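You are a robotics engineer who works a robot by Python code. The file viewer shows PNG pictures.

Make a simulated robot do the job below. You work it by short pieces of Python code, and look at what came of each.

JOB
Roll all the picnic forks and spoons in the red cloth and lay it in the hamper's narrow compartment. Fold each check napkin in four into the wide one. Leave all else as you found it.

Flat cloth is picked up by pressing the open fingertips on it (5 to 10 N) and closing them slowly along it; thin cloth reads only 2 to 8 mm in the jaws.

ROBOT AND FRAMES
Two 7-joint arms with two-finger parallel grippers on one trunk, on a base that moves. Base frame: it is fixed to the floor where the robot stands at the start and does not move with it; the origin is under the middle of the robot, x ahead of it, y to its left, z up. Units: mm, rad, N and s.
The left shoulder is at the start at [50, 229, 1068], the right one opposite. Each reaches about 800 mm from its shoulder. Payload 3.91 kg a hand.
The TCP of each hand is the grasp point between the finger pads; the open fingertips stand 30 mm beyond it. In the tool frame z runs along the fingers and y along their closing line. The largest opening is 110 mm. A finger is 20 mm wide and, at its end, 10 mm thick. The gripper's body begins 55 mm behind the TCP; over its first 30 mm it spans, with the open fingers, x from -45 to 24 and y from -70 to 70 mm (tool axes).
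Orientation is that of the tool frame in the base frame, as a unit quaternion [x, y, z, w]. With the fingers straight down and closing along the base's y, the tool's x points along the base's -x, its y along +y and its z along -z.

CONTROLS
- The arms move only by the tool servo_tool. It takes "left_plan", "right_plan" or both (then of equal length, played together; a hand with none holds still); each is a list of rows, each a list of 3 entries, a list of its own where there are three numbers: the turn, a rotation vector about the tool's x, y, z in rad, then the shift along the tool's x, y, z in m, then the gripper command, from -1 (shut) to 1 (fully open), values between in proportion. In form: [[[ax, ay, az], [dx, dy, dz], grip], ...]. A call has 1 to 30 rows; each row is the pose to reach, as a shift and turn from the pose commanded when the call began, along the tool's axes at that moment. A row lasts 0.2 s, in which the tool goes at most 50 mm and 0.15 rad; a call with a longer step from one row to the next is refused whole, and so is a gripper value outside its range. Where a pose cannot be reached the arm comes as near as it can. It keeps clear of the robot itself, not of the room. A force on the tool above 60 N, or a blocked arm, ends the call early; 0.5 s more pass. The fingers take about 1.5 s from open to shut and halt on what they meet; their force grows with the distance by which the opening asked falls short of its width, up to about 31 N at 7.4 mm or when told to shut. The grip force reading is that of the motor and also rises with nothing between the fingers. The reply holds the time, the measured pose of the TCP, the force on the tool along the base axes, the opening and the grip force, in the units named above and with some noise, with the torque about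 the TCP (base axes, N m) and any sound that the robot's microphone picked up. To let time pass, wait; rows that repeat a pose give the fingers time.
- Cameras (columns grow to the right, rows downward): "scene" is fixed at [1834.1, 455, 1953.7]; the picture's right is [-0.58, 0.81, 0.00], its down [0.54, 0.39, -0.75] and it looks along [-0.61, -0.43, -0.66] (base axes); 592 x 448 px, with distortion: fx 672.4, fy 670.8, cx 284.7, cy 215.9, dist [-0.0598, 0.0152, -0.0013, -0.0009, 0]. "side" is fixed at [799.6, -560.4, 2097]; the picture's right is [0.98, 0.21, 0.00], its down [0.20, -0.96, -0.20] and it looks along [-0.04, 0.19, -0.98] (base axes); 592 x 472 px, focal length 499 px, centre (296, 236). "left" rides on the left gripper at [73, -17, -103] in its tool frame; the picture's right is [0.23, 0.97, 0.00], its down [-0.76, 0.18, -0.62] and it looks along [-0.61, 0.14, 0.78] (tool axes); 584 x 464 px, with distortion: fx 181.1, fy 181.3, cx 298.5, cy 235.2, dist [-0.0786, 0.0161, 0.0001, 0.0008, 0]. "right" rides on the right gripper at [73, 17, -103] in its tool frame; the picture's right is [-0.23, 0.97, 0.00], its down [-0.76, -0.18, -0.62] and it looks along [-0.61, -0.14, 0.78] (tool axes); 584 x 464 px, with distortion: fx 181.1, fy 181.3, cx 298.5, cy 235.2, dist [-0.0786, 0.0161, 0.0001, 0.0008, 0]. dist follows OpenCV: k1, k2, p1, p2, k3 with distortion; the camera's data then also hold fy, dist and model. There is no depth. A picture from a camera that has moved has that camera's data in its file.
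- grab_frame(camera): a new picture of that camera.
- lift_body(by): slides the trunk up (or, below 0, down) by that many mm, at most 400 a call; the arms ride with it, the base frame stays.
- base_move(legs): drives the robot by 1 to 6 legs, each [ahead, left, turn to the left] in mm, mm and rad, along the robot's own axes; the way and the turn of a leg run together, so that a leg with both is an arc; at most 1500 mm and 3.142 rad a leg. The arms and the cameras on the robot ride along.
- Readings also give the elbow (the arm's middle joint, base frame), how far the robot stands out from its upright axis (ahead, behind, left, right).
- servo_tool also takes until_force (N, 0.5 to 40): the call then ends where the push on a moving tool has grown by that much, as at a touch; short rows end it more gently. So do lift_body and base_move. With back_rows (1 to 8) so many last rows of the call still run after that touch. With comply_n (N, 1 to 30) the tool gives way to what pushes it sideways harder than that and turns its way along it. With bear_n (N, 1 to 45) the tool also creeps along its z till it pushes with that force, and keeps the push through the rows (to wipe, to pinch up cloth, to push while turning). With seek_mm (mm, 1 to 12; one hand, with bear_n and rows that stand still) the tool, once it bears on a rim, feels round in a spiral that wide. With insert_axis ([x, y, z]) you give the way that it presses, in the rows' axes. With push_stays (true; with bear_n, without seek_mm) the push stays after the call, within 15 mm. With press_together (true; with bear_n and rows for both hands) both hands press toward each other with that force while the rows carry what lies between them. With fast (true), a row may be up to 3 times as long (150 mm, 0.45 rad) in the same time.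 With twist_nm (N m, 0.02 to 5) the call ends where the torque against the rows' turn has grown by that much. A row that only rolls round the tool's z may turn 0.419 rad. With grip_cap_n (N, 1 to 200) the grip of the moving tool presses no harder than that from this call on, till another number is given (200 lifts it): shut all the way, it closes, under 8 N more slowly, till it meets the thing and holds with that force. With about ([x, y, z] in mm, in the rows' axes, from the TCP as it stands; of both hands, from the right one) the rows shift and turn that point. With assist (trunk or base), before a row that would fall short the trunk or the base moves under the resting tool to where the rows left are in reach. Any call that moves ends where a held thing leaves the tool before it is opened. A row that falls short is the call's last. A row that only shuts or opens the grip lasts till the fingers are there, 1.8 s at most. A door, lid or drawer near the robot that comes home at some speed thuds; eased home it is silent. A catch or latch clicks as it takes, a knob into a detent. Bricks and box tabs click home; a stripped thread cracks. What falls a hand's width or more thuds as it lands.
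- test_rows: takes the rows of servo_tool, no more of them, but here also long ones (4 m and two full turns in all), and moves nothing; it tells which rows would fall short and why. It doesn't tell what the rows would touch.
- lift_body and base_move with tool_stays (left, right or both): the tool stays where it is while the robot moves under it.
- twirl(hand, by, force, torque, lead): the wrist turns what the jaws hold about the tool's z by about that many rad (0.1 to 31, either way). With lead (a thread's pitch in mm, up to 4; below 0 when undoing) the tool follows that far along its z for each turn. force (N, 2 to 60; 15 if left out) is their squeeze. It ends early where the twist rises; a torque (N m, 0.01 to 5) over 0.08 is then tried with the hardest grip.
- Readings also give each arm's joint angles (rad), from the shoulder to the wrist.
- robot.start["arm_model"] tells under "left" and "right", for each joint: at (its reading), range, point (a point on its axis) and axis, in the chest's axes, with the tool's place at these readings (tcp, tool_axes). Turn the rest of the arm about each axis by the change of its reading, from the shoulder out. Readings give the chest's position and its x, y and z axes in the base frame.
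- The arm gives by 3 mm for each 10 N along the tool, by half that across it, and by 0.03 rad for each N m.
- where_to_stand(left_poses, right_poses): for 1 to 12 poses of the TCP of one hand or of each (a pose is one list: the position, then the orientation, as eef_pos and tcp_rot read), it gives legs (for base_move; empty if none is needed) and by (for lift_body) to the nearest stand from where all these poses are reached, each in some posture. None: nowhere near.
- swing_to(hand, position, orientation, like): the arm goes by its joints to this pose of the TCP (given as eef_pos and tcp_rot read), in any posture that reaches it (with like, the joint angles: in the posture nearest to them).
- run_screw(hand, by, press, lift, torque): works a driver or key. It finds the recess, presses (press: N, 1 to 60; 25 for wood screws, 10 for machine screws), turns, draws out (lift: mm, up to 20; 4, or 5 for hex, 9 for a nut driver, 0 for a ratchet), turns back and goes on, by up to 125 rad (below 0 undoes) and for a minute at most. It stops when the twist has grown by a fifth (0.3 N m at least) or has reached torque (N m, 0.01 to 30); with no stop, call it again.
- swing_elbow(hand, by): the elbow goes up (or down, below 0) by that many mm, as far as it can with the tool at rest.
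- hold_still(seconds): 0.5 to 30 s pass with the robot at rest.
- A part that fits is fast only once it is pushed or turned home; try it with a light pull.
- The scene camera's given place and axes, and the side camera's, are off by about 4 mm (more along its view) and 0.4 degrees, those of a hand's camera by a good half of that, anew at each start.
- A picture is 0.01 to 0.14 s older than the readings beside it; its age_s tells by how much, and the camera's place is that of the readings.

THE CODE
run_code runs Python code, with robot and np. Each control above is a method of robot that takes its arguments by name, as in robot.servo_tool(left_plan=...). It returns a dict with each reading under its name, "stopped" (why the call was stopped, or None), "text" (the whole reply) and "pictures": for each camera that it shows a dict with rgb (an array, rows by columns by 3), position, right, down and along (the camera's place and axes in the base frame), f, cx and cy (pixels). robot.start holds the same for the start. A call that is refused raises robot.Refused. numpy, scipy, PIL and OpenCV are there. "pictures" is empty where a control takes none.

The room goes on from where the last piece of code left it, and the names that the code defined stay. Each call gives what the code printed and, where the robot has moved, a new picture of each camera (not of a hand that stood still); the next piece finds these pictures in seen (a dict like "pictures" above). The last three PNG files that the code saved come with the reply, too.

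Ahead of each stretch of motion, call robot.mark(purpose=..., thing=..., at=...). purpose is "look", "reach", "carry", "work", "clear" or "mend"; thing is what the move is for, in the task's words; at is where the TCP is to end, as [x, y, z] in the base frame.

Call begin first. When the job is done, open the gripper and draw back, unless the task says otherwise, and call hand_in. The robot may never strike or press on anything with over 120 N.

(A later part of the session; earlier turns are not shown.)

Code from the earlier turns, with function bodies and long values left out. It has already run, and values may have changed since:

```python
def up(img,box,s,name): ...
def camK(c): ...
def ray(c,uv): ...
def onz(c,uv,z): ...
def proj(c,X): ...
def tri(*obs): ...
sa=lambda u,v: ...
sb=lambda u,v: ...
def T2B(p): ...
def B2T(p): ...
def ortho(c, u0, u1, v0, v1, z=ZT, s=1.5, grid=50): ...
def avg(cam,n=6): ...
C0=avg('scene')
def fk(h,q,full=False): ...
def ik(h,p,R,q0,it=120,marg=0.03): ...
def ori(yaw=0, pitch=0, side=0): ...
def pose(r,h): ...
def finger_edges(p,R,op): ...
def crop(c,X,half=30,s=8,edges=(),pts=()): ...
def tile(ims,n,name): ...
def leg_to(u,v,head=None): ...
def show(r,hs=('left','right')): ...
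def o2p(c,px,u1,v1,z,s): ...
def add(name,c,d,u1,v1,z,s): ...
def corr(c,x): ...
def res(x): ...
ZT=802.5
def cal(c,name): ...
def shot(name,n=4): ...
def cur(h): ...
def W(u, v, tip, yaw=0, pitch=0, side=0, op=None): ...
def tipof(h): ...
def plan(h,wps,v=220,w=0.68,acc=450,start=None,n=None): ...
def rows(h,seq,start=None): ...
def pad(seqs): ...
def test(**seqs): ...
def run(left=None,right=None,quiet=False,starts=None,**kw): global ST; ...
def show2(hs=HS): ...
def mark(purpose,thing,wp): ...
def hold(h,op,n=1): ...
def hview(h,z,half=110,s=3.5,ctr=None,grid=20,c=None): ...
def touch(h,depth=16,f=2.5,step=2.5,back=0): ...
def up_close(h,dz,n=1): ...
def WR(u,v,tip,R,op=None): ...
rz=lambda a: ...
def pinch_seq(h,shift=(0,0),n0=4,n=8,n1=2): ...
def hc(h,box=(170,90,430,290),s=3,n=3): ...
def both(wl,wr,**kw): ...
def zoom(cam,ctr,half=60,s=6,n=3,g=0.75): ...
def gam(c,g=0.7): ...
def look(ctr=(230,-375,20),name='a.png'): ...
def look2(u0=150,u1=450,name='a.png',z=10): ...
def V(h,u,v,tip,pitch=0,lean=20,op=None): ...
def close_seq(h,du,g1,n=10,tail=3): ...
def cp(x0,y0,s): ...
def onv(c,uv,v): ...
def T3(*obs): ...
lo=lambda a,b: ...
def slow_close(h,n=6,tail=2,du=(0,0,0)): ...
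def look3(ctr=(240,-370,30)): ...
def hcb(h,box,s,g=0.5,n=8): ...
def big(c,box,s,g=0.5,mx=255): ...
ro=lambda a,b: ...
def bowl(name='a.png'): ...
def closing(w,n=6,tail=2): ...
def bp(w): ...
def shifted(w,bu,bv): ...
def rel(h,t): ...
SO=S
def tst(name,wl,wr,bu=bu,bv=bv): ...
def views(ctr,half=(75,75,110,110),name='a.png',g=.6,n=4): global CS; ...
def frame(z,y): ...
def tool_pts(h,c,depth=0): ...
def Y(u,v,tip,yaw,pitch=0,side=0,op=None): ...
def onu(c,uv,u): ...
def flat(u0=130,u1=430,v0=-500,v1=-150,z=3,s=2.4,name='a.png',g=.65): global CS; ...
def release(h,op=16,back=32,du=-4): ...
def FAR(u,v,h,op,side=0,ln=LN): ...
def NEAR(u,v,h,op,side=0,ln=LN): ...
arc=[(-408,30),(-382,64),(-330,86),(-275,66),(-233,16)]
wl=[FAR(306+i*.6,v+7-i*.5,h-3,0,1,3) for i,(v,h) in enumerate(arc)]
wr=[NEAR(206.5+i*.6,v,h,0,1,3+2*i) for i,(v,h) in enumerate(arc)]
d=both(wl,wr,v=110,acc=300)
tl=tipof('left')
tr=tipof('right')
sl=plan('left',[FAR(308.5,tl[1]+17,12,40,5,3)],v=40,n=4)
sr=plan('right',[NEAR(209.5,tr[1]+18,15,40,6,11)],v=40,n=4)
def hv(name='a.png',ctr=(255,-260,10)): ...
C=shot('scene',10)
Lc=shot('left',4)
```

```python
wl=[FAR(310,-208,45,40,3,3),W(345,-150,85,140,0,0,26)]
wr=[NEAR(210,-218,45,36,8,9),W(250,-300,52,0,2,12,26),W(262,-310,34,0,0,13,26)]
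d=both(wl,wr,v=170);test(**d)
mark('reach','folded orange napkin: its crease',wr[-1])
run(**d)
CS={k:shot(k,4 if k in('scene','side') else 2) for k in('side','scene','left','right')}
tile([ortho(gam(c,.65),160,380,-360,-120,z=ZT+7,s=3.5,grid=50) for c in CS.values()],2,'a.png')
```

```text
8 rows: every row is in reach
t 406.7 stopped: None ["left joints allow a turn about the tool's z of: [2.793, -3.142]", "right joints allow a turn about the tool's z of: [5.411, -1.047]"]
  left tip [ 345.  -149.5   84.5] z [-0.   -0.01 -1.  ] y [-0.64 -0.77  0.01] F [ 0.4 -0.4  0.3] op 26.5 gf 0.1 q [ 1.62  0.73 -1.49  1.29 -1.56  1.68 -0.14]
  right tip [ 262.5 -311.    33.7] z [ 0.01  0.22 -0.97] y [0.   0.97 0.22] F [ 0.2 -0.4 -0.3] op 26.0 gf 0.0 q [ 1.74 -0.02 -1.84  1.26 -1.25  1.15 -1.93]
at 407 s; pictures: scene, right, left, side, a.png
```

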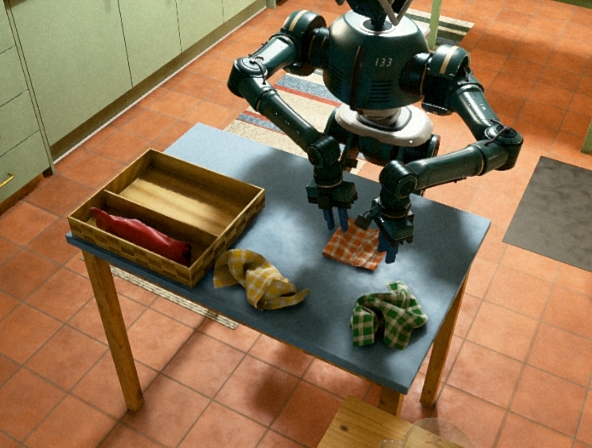

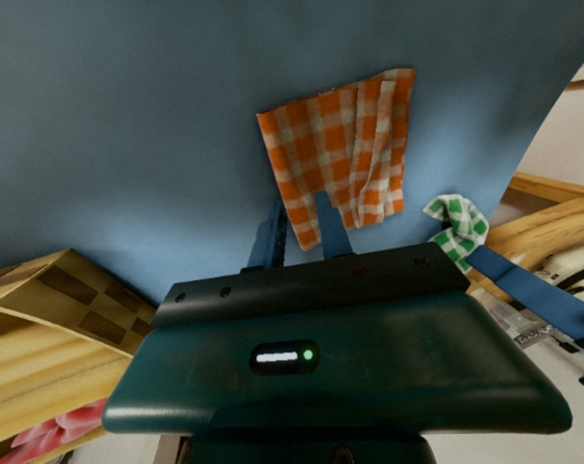

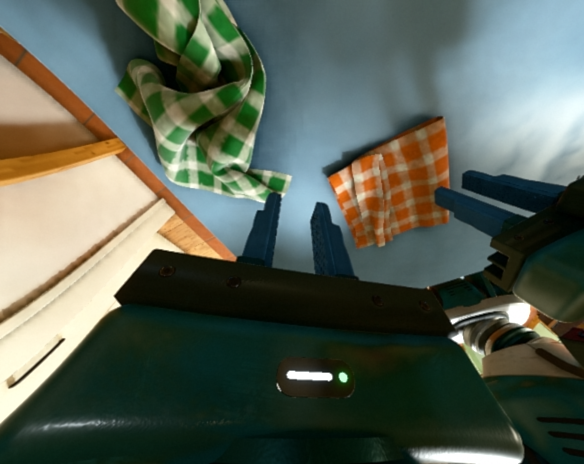

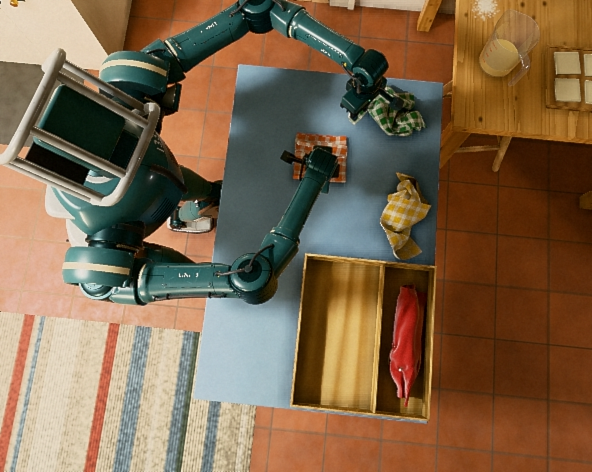

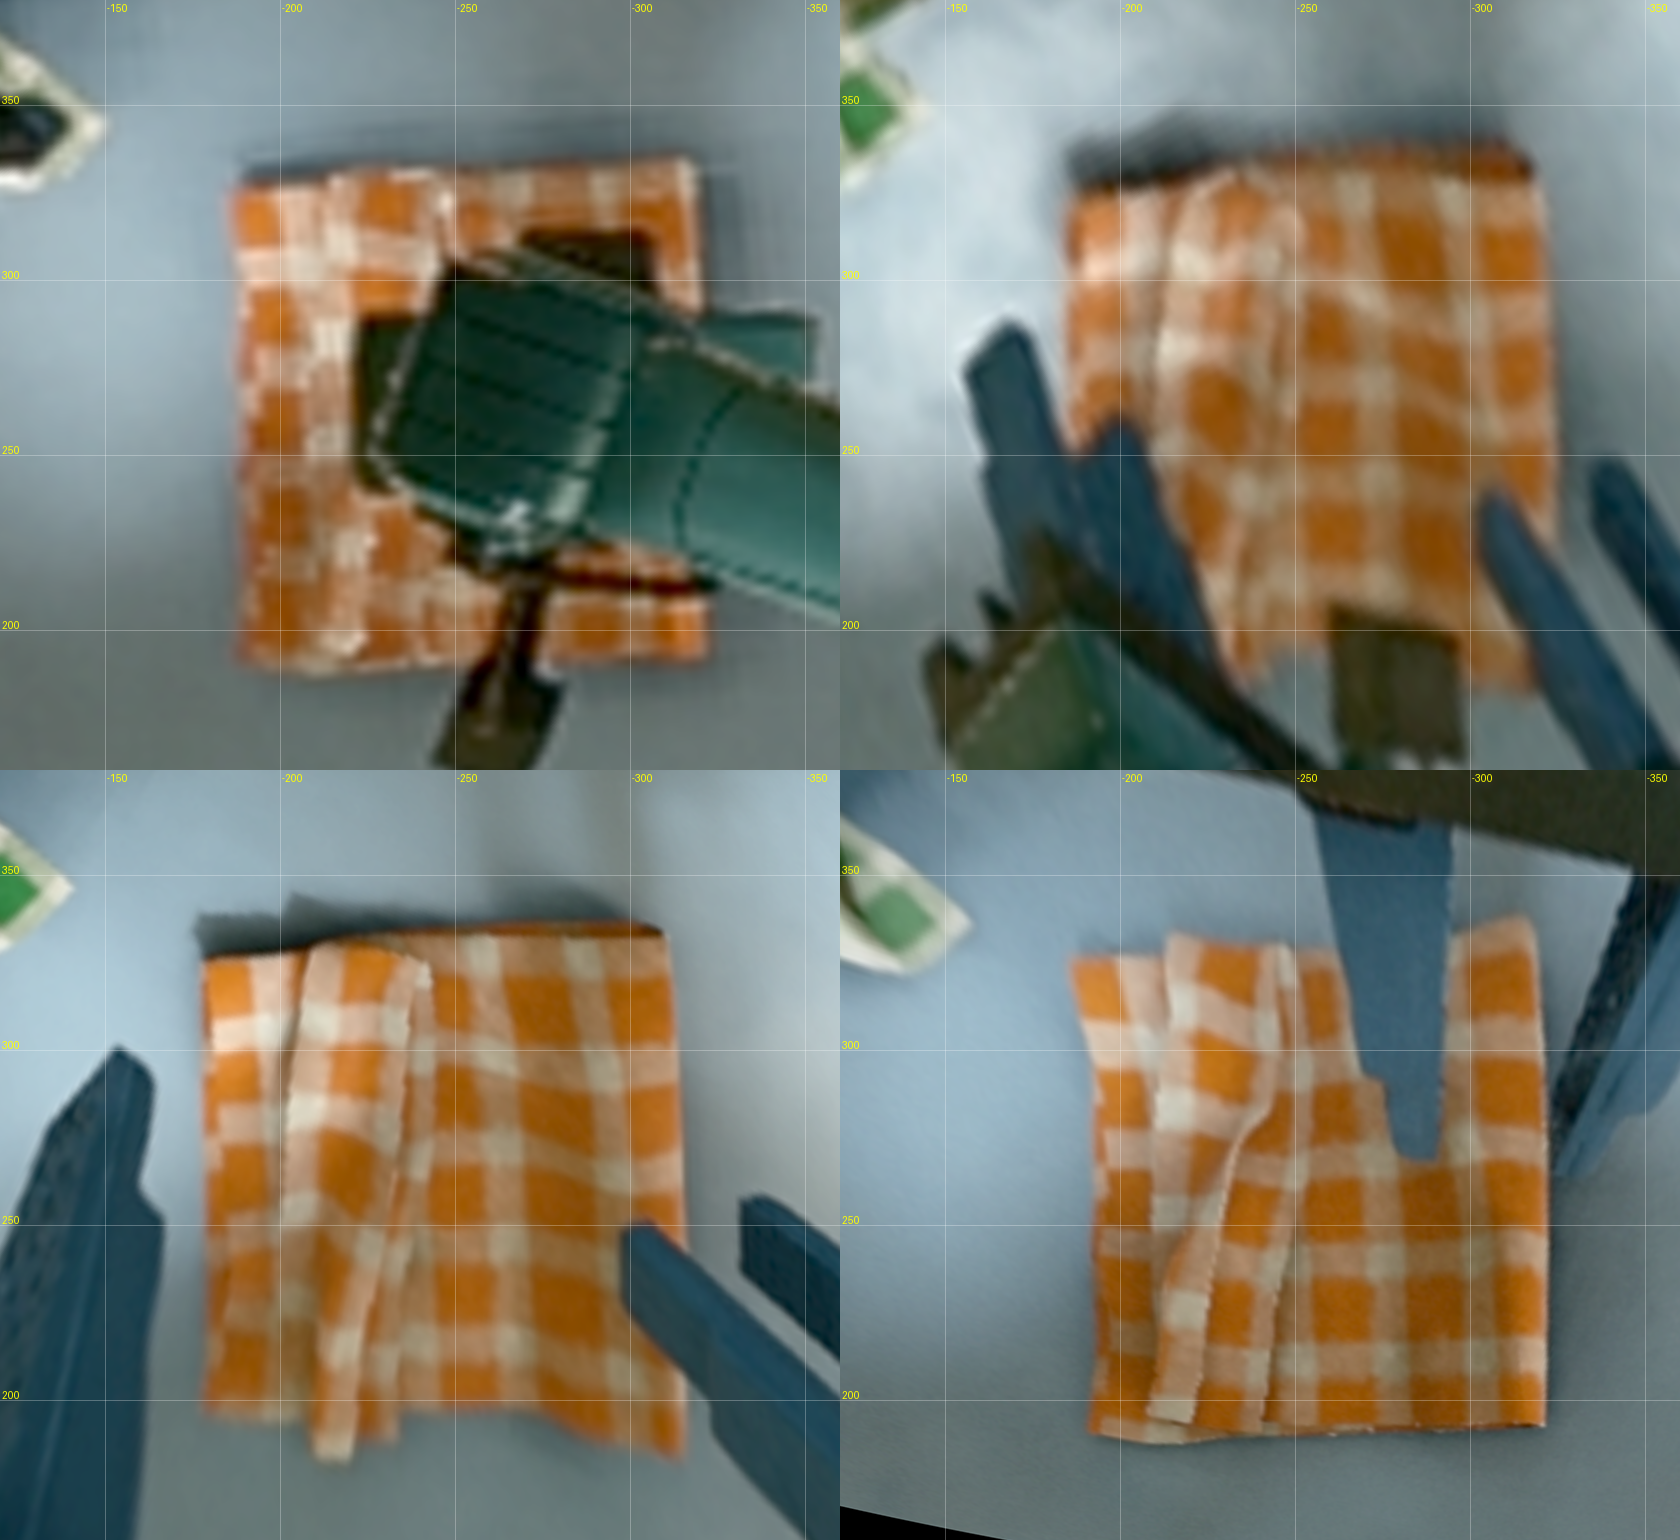

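```python
wr=[W(262,-312.5,8,0,0,13,26)]
mark('reach','folded orange napkin: its crease',wr[-1])
run(right=plan('right',wr,v=70),quiet=True)
run(right=pinch_seq('right',(0,8),n0=2,n=6),bear_n=4)
hv(ctr=(262,-270,10))
```

```text
t 409.7 stopped: None ["right joints allow a turn about the tool's z of: [5.411, -1.047]"]
  right tip [ 260.8 -303.2    3.5] z [-0.    0.22 -0.98] y [-0.    0.98  0.22] F [ 0.3 -2.1  2.3] op 8.3 gf 17.9 q [ 1.68 -0.06 -1.86  1.22 -1.27  1.12 -1.94]
at 410 s; pictures: scene, right, side, a.png
```

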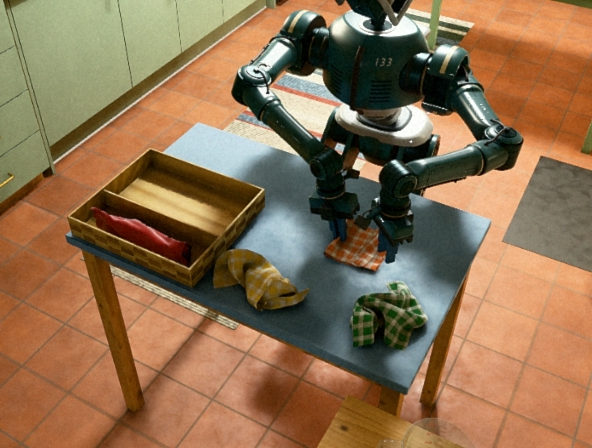

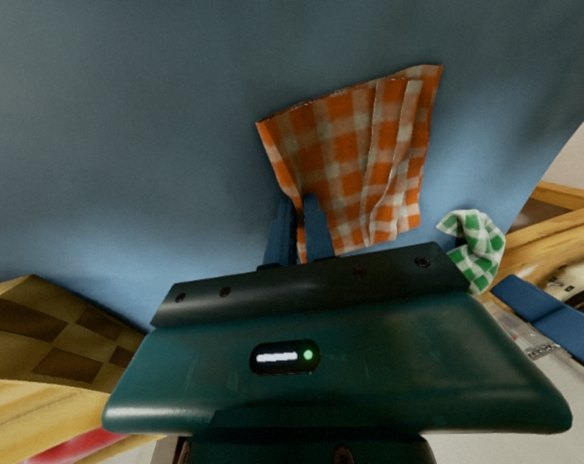

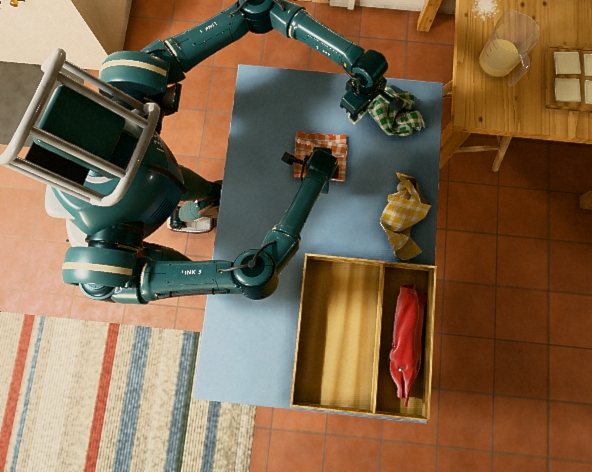

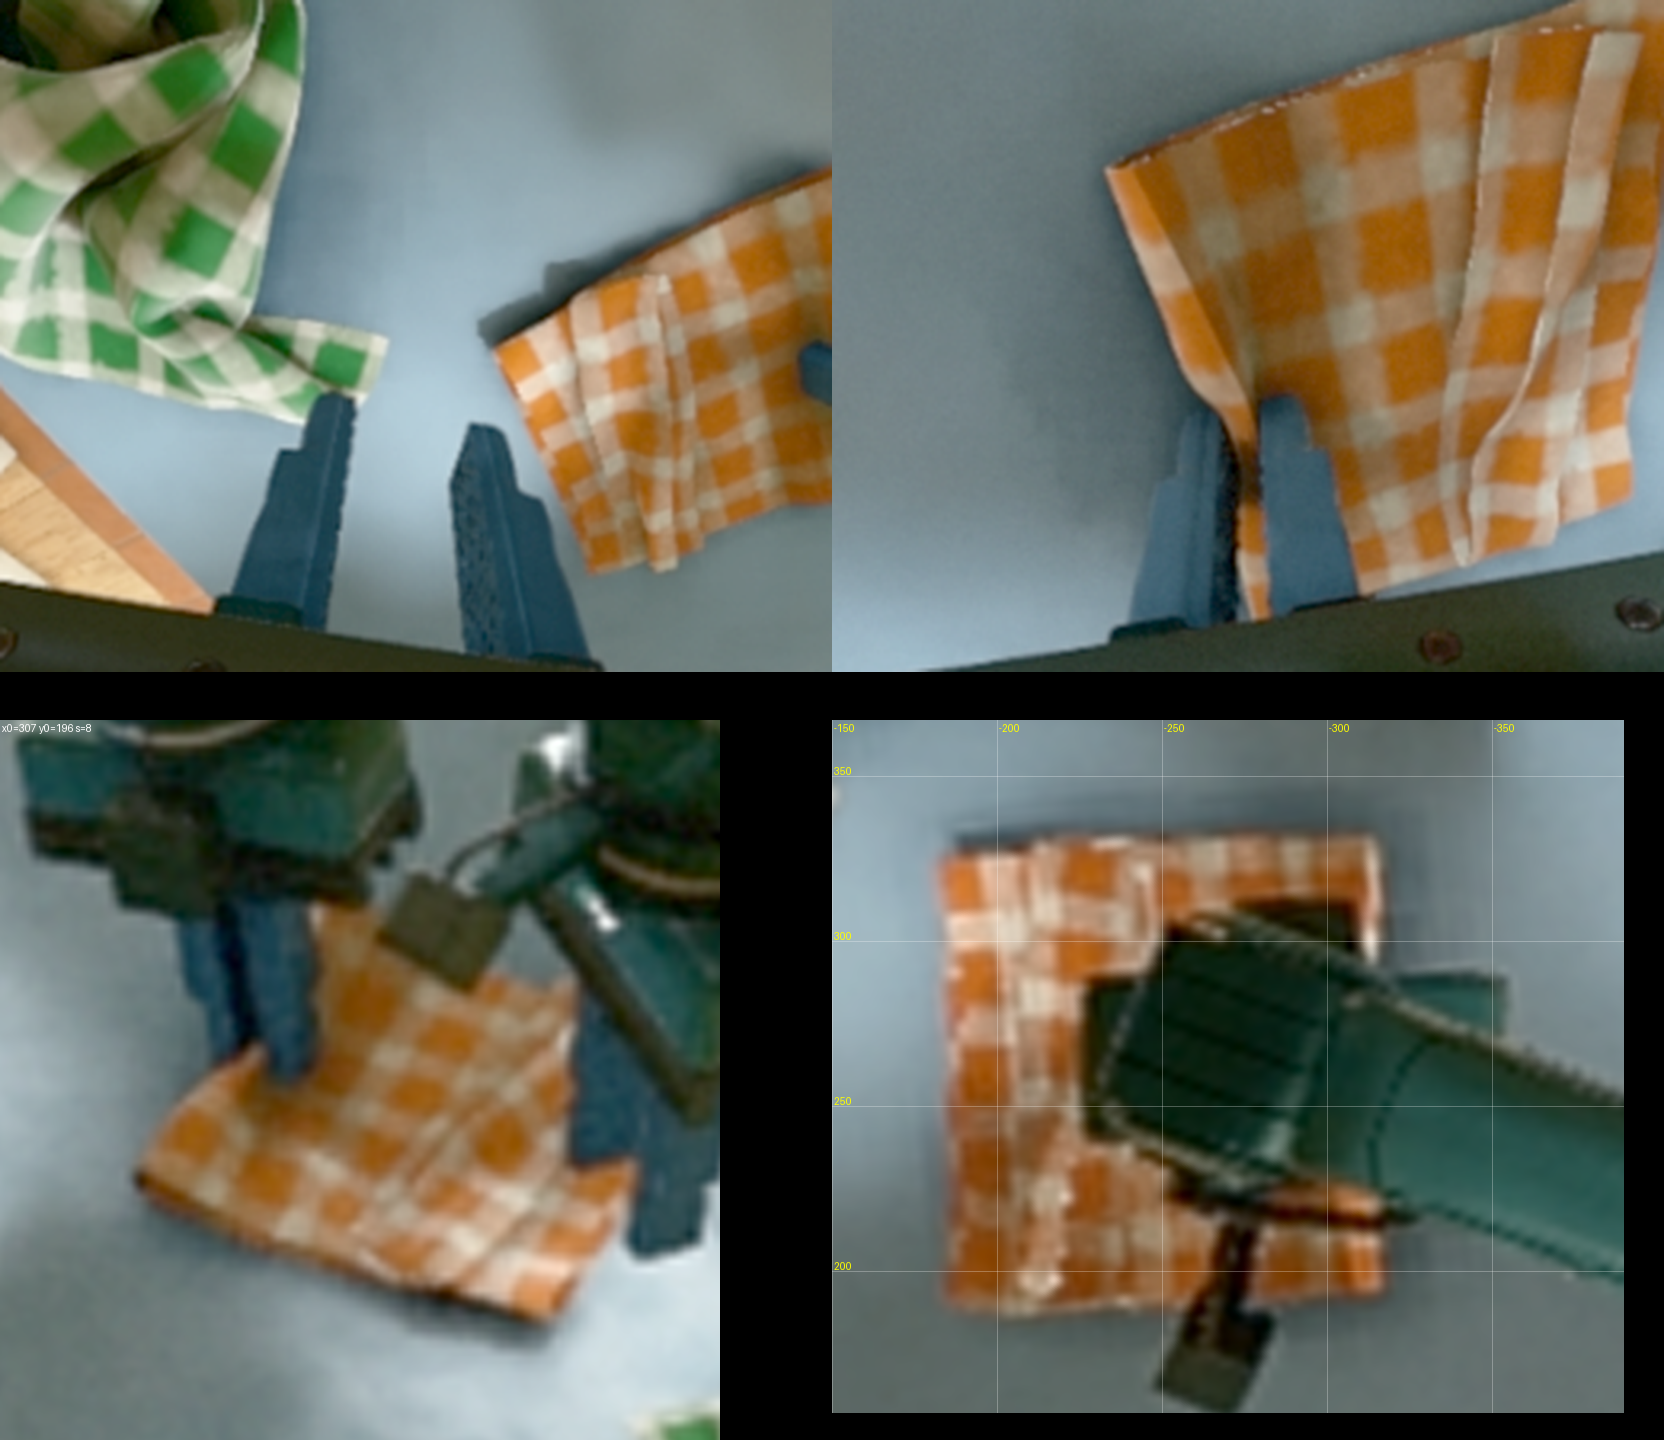

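```python
wr=[W(262,-312,60,0,0,10,0),W(275,-370,175,0,0,3,0),W(310,-520,205,0,0,0,0),W(342,-745,170,0,0,0,0)]
s=plan('right',wr,v=200,acc=350);test(right=s)
mark('carry','folded orange napkin',W(342,-862,18,0,0,10))
run(right=s)
t=tipof('right')
views((t[0],t[1],110),(47,47,62,94),n=2)
```

```text
17 rows: every row is in reach
t 413.6 stopped: None ["right joints allow a turn about the tool's z of: [5.76, -0.175]"]
  right tip [ 343.6 -745.4  165.6] z [ 0.    0.01 -1.  ] y [-0.    1.    0.01] F [ 0.1 -0.3 -0.4] op 7.0 gf 14.0 q [ 1.98  0.74 -1.86  1.18 -1.29  1.67 -2.73]
at 415 s; pictures: scene, right, side, a.png
```

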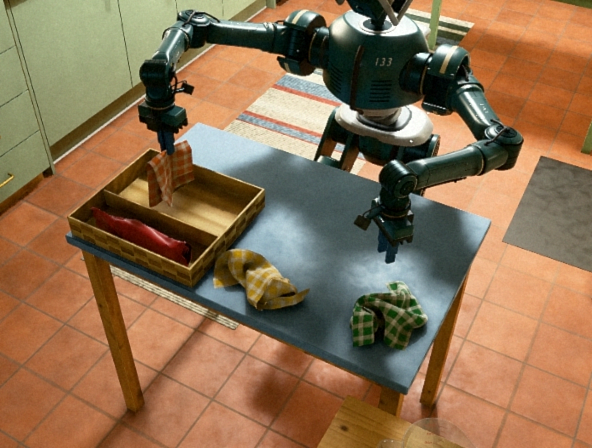

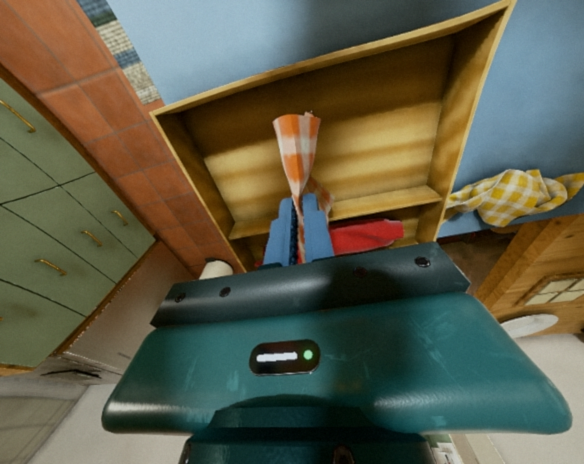

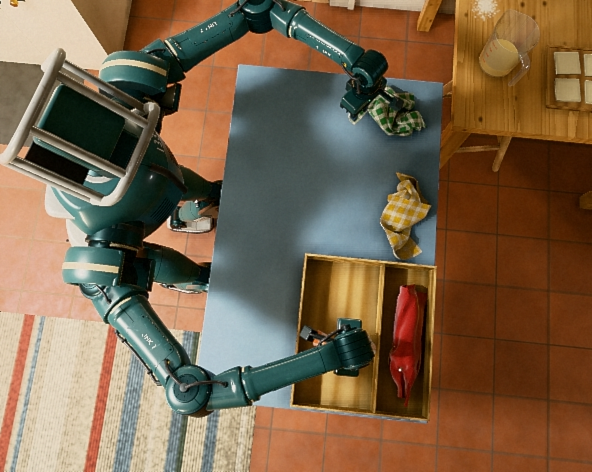

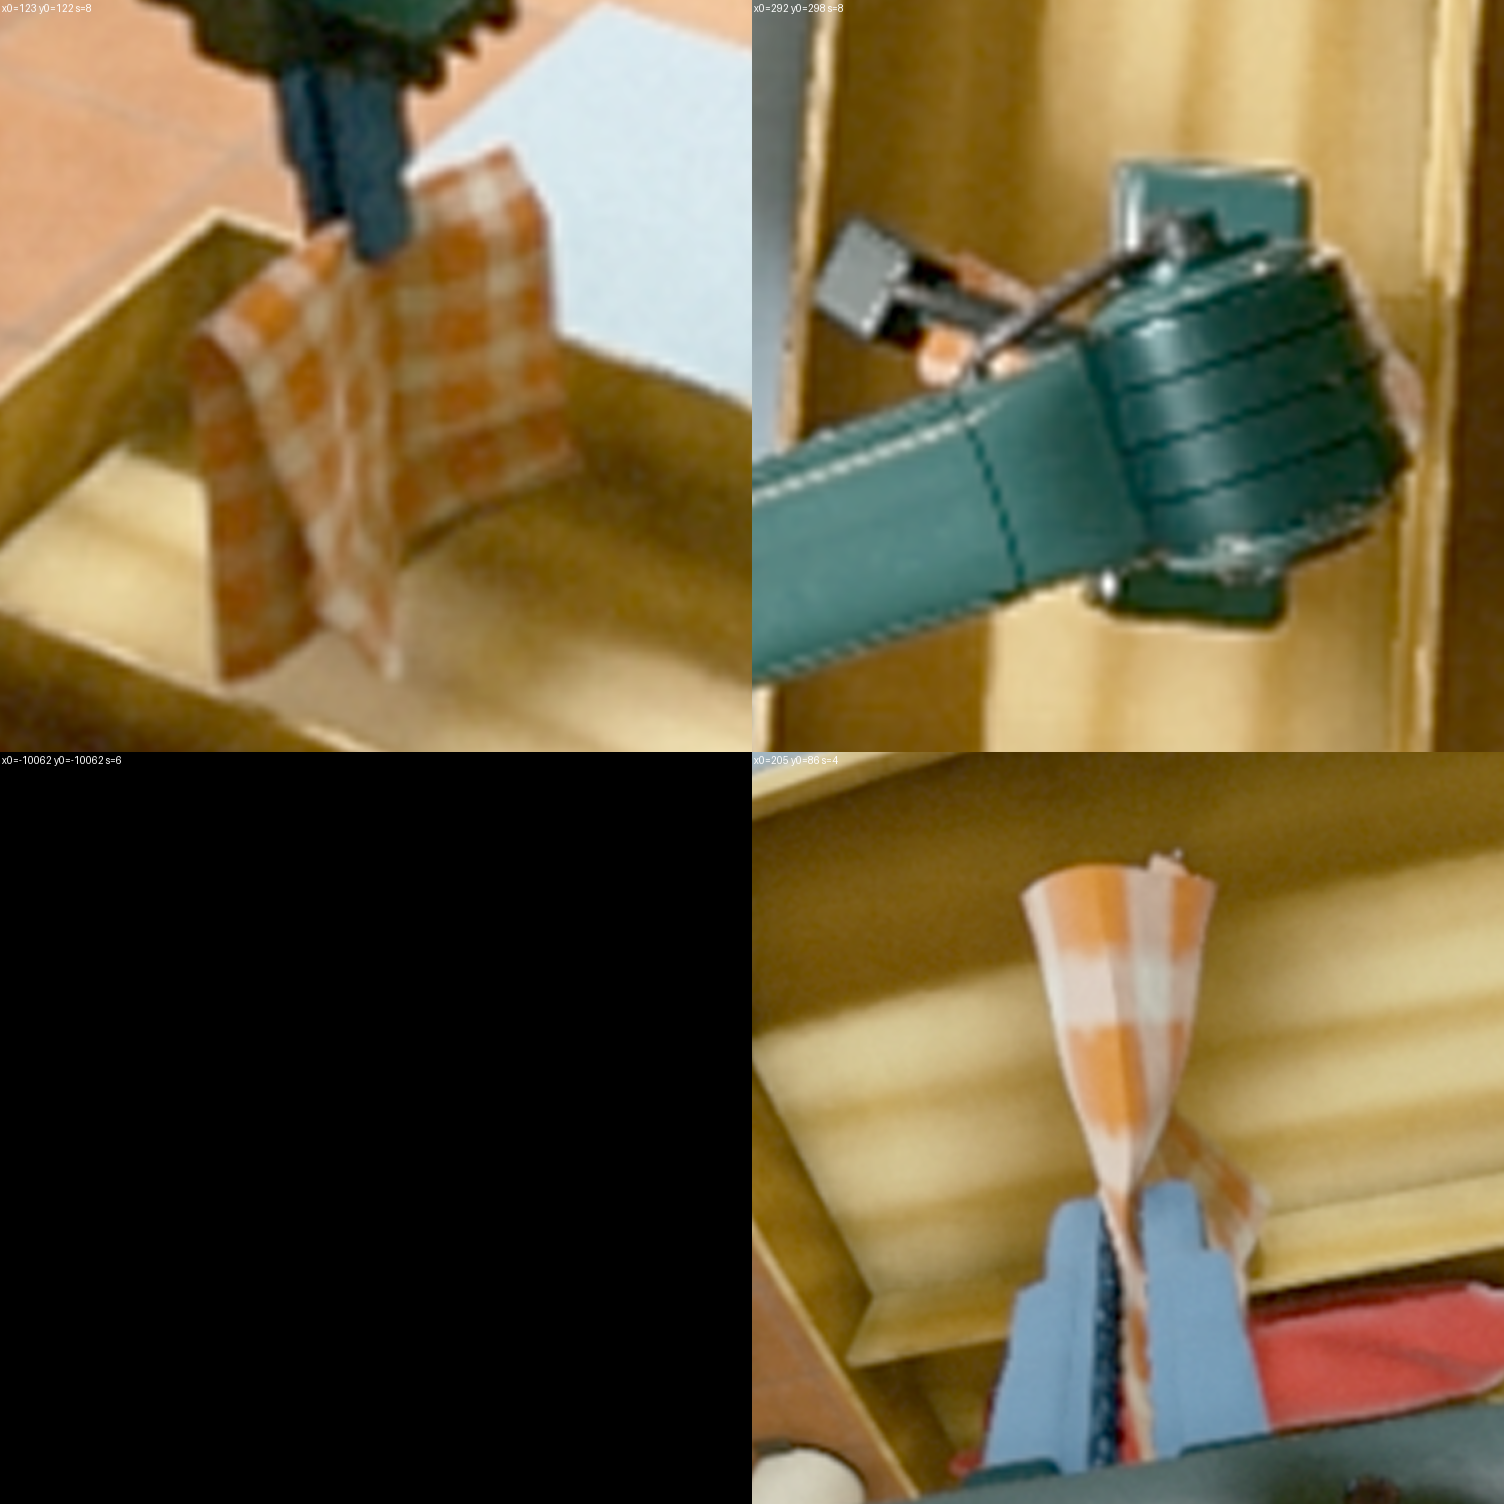

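```python
wr=[W(344,-705,142,0,0,2,0),W(344,-712,122,0,0,4,0),W(344,-760,100,0,0,6,0),W(344,-812,58,0,0,6,0),W(344,-842,27,0,0,5,0),W(344,-853,14,0,0,4,0)]
s=plan('right',wr,v=95,acc=250);test(right=s)
```

```text
15 rows: every row is in reach
at 415 s; pictures: scene, side
```

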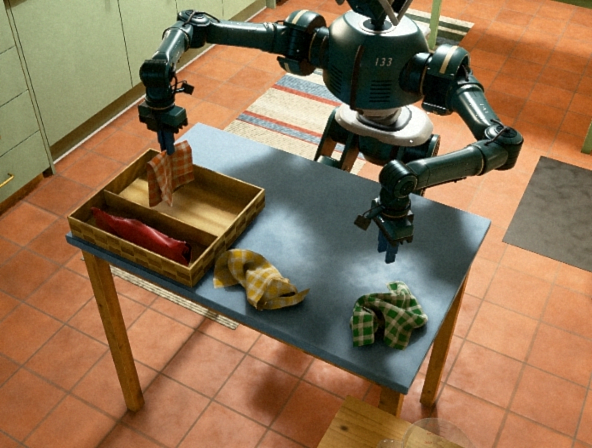

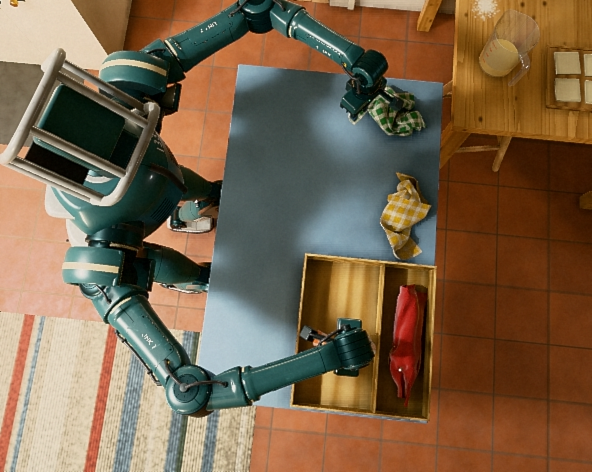

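```python
run(right=s)
def comp(name='a.png',v0=-910,v1=-640,z=10,h='right'):
    global CS
    CS={k:shot(k,4 if k in('scene','side') else 2) for k in('side','scene',h)}
    sc=min(3.2,880/(v1-v0))
    tile([ortho(gam(CS[k],.6),235,455,v0,v1,z=ZT+z,s=sc,grid=50) for k in('side',h)]+[crop(gam(CS['scene'],.6),T2B([344,(v0+v1)/2,ZT+15]),50,7),hcb(h,(130,20,470,280),2.5,g=.6,n=2)],2,name)
comp()
```

```text
t 418.2 stopped: None ["right joints allow a turn about the tool's z of: [5.934, 0.0]"]
  right tip [ 343.4 -853.1   13.8] z [ 0.    0.07 -1.  ] y [-0.    1.    0.07] F [ 0.3  0.1 -0.6] op 7.0 gf 13.8 q [ 1.59  0.91 -1.7   1.05 -1.44  1.47 -3.01]
at 418 s; pictures: scene, right, side, a.png
```

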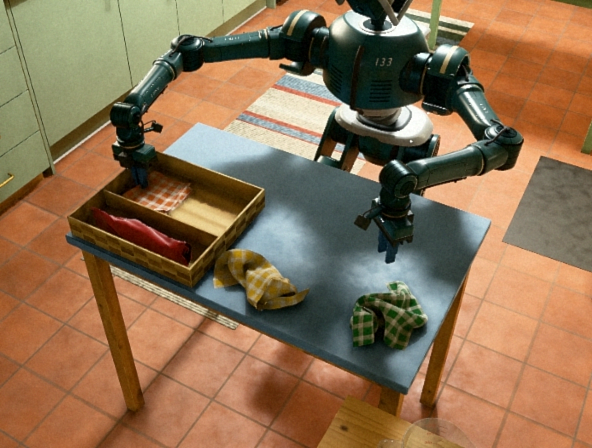

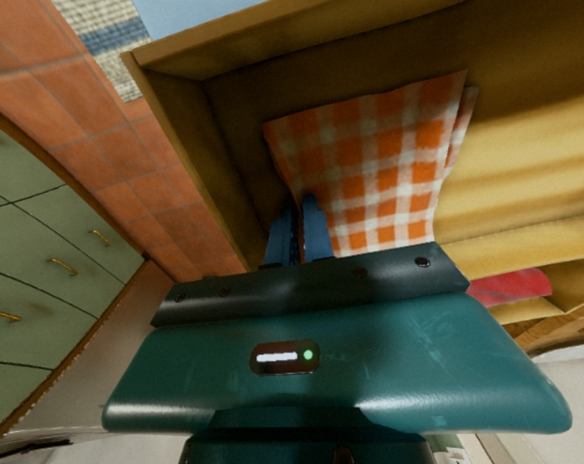

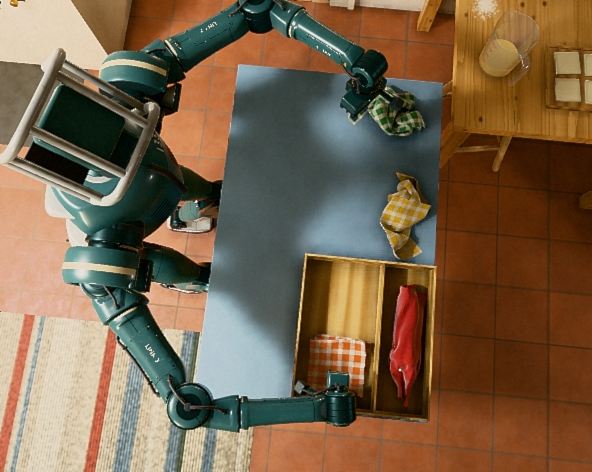

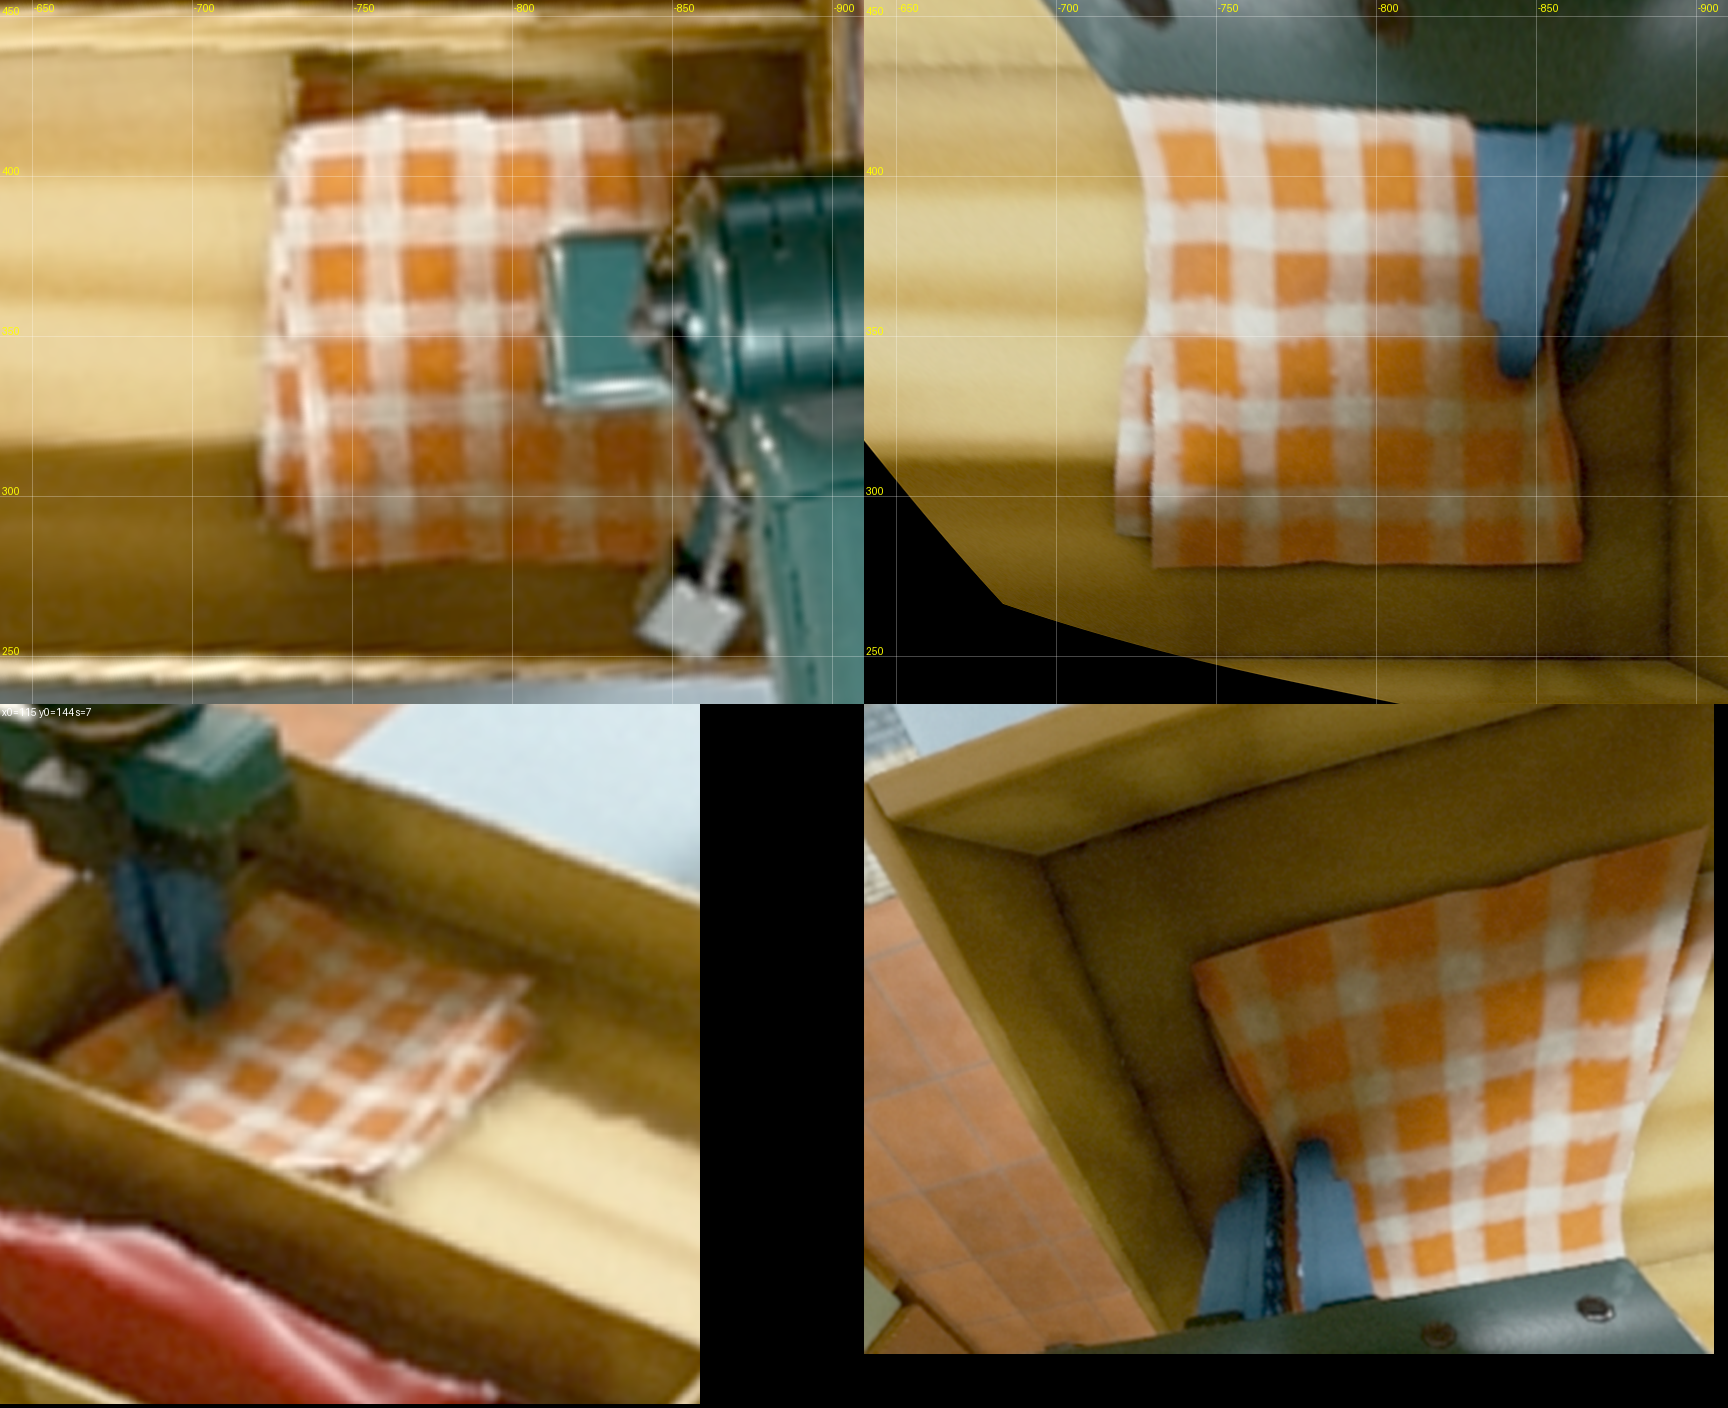

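```python
t=tipof('right');p,R=cur('right')
a=[(p,R,12.),(p+[0,0,2],R,22.)]
wr=[W(342,-852,60,-3,0,4,26),W(300,-760,150,-30,0,20,36)]
s=a+plan('right',wr,start=a[-1]);test(right=s)
mark('clear','folded orange napkin',wr[-1])
run(right=s)
S=shot('side',6);Lc=shot('left',4);C=shot('scene',4)
tile([ortho(gam(S,.6),235,455,-910,-640,z=ZT+10,s=3.2,grid=50),crop(gam(C,.6),T2B([344,-790,ZT+15]),44,8),ortho(gam(Lc,.65),300,420,-180,-50,z=ZT+1,s=6,grid=20),crop(gam(C,.6),T2B([350,-125,ZT+10]),25,14)],2,'a.png')
```

```text
9 rows: every row is in reach
t 420.8 stopped: None ["right joints allow a turn about the tool's z of: [5.411, -0.698]"]
  right tip [ 300.6 -760.3  150.8] z [-0.    0.34 -0.94] y [0.5  0.81 0.3 ] F [ 0.1 -0.6  0. ] op 35.1 gf 0.1 q [ 1.76  1.01 -1.54  1.32 -1.18  1.66 -2.24]
at 421 s; pictures: scene, right, side, a.png
```

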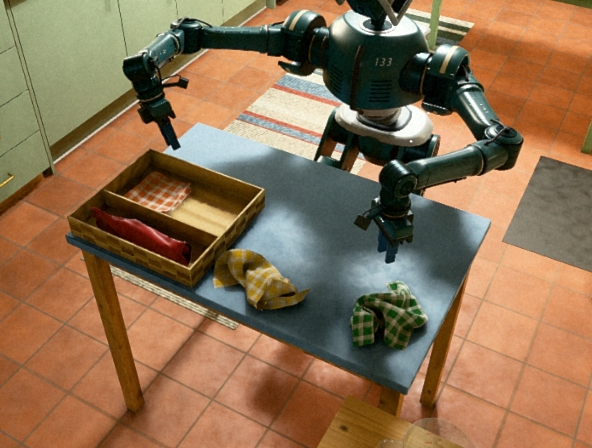

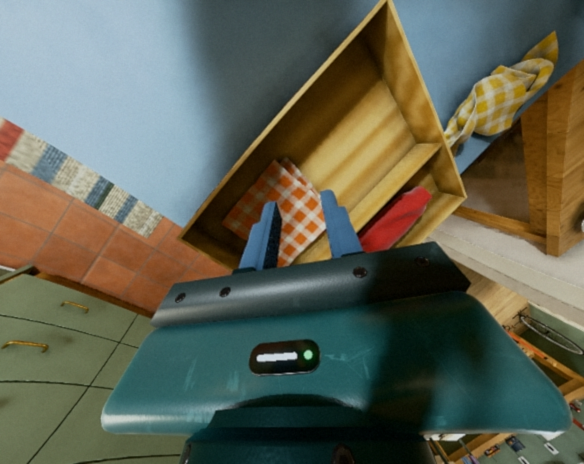

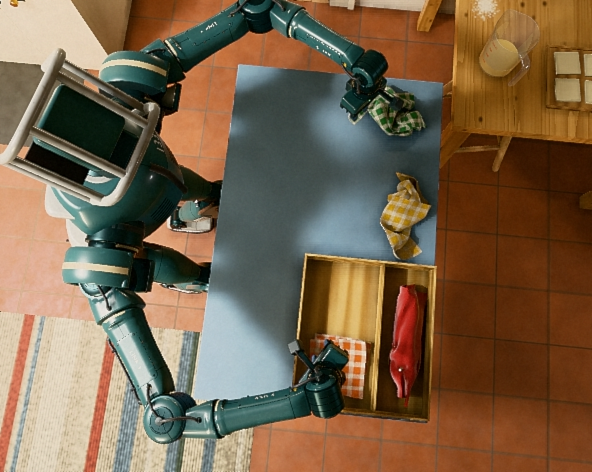

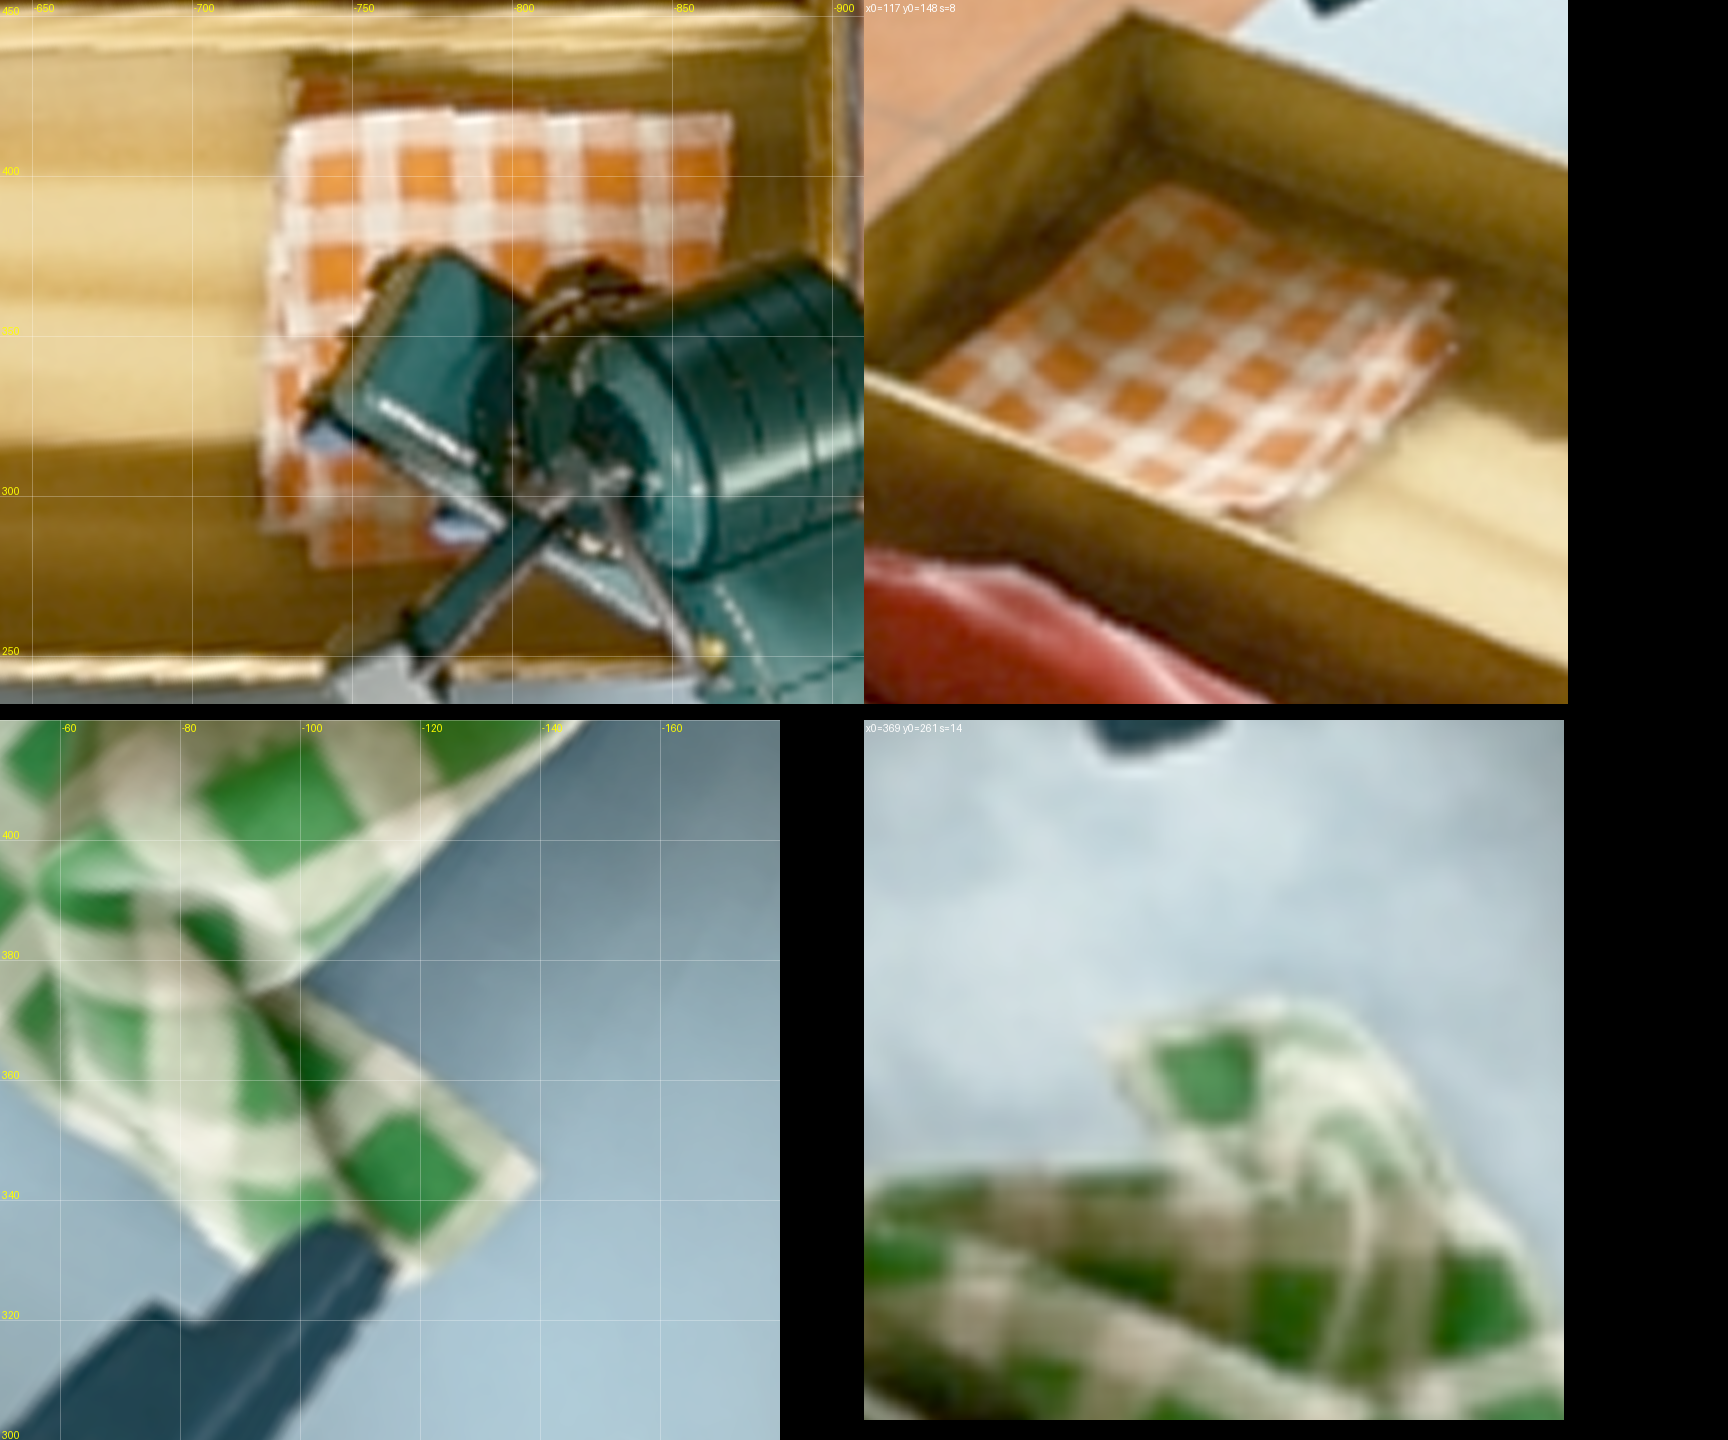

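```python
fs=cp(369,261,14)
L=lambda px:o2p(Lc,px,420,-50,ZT+1,6)
Sx=lambda px:o2p(SO,px,560,10,ZT+15,3.6)
print('corner',T3((C,fs(232,325)),(SO,Sx((594,782)))),T3((C,fs(232,325)),(Lc,L((540,455)))))
print('square',T3((C,fs(340,358)),(SO,Sx((517,780)))),T3((C,fs(340,358)),(Lc,L((412,455)))))
print('ridge end',T3((C,fs(430,278)),(SO,Sx((480,838)))))
tile([crop(gam(Lc,.9),T2B([350,-125,ZT+5]),33,12),ortho(gam(SO,1.0),300,420,-180,-50,z=ZT+5,s=6,grid=20),crop(gam(C0,1),T2B([350,-125,ZT+10]),25,14)],2,'a.png')
```

```text
corner (array([ 343.9, -147.8,   -0.9]), [0.1, 0.1]) (array([ 348. , -143.7,    6.9]), [3.1, 3.1])
square (array([ 344.4, -128.2,    2.3]), [0.5, 0.5]) (array([ 349.7, -124.3,   11.3]), [3.3, 3.3])
ridge end (array([ 327.4, -120.6,    9.2]), [0.1, 0.1])
at 421 s; pictures: a.png
```

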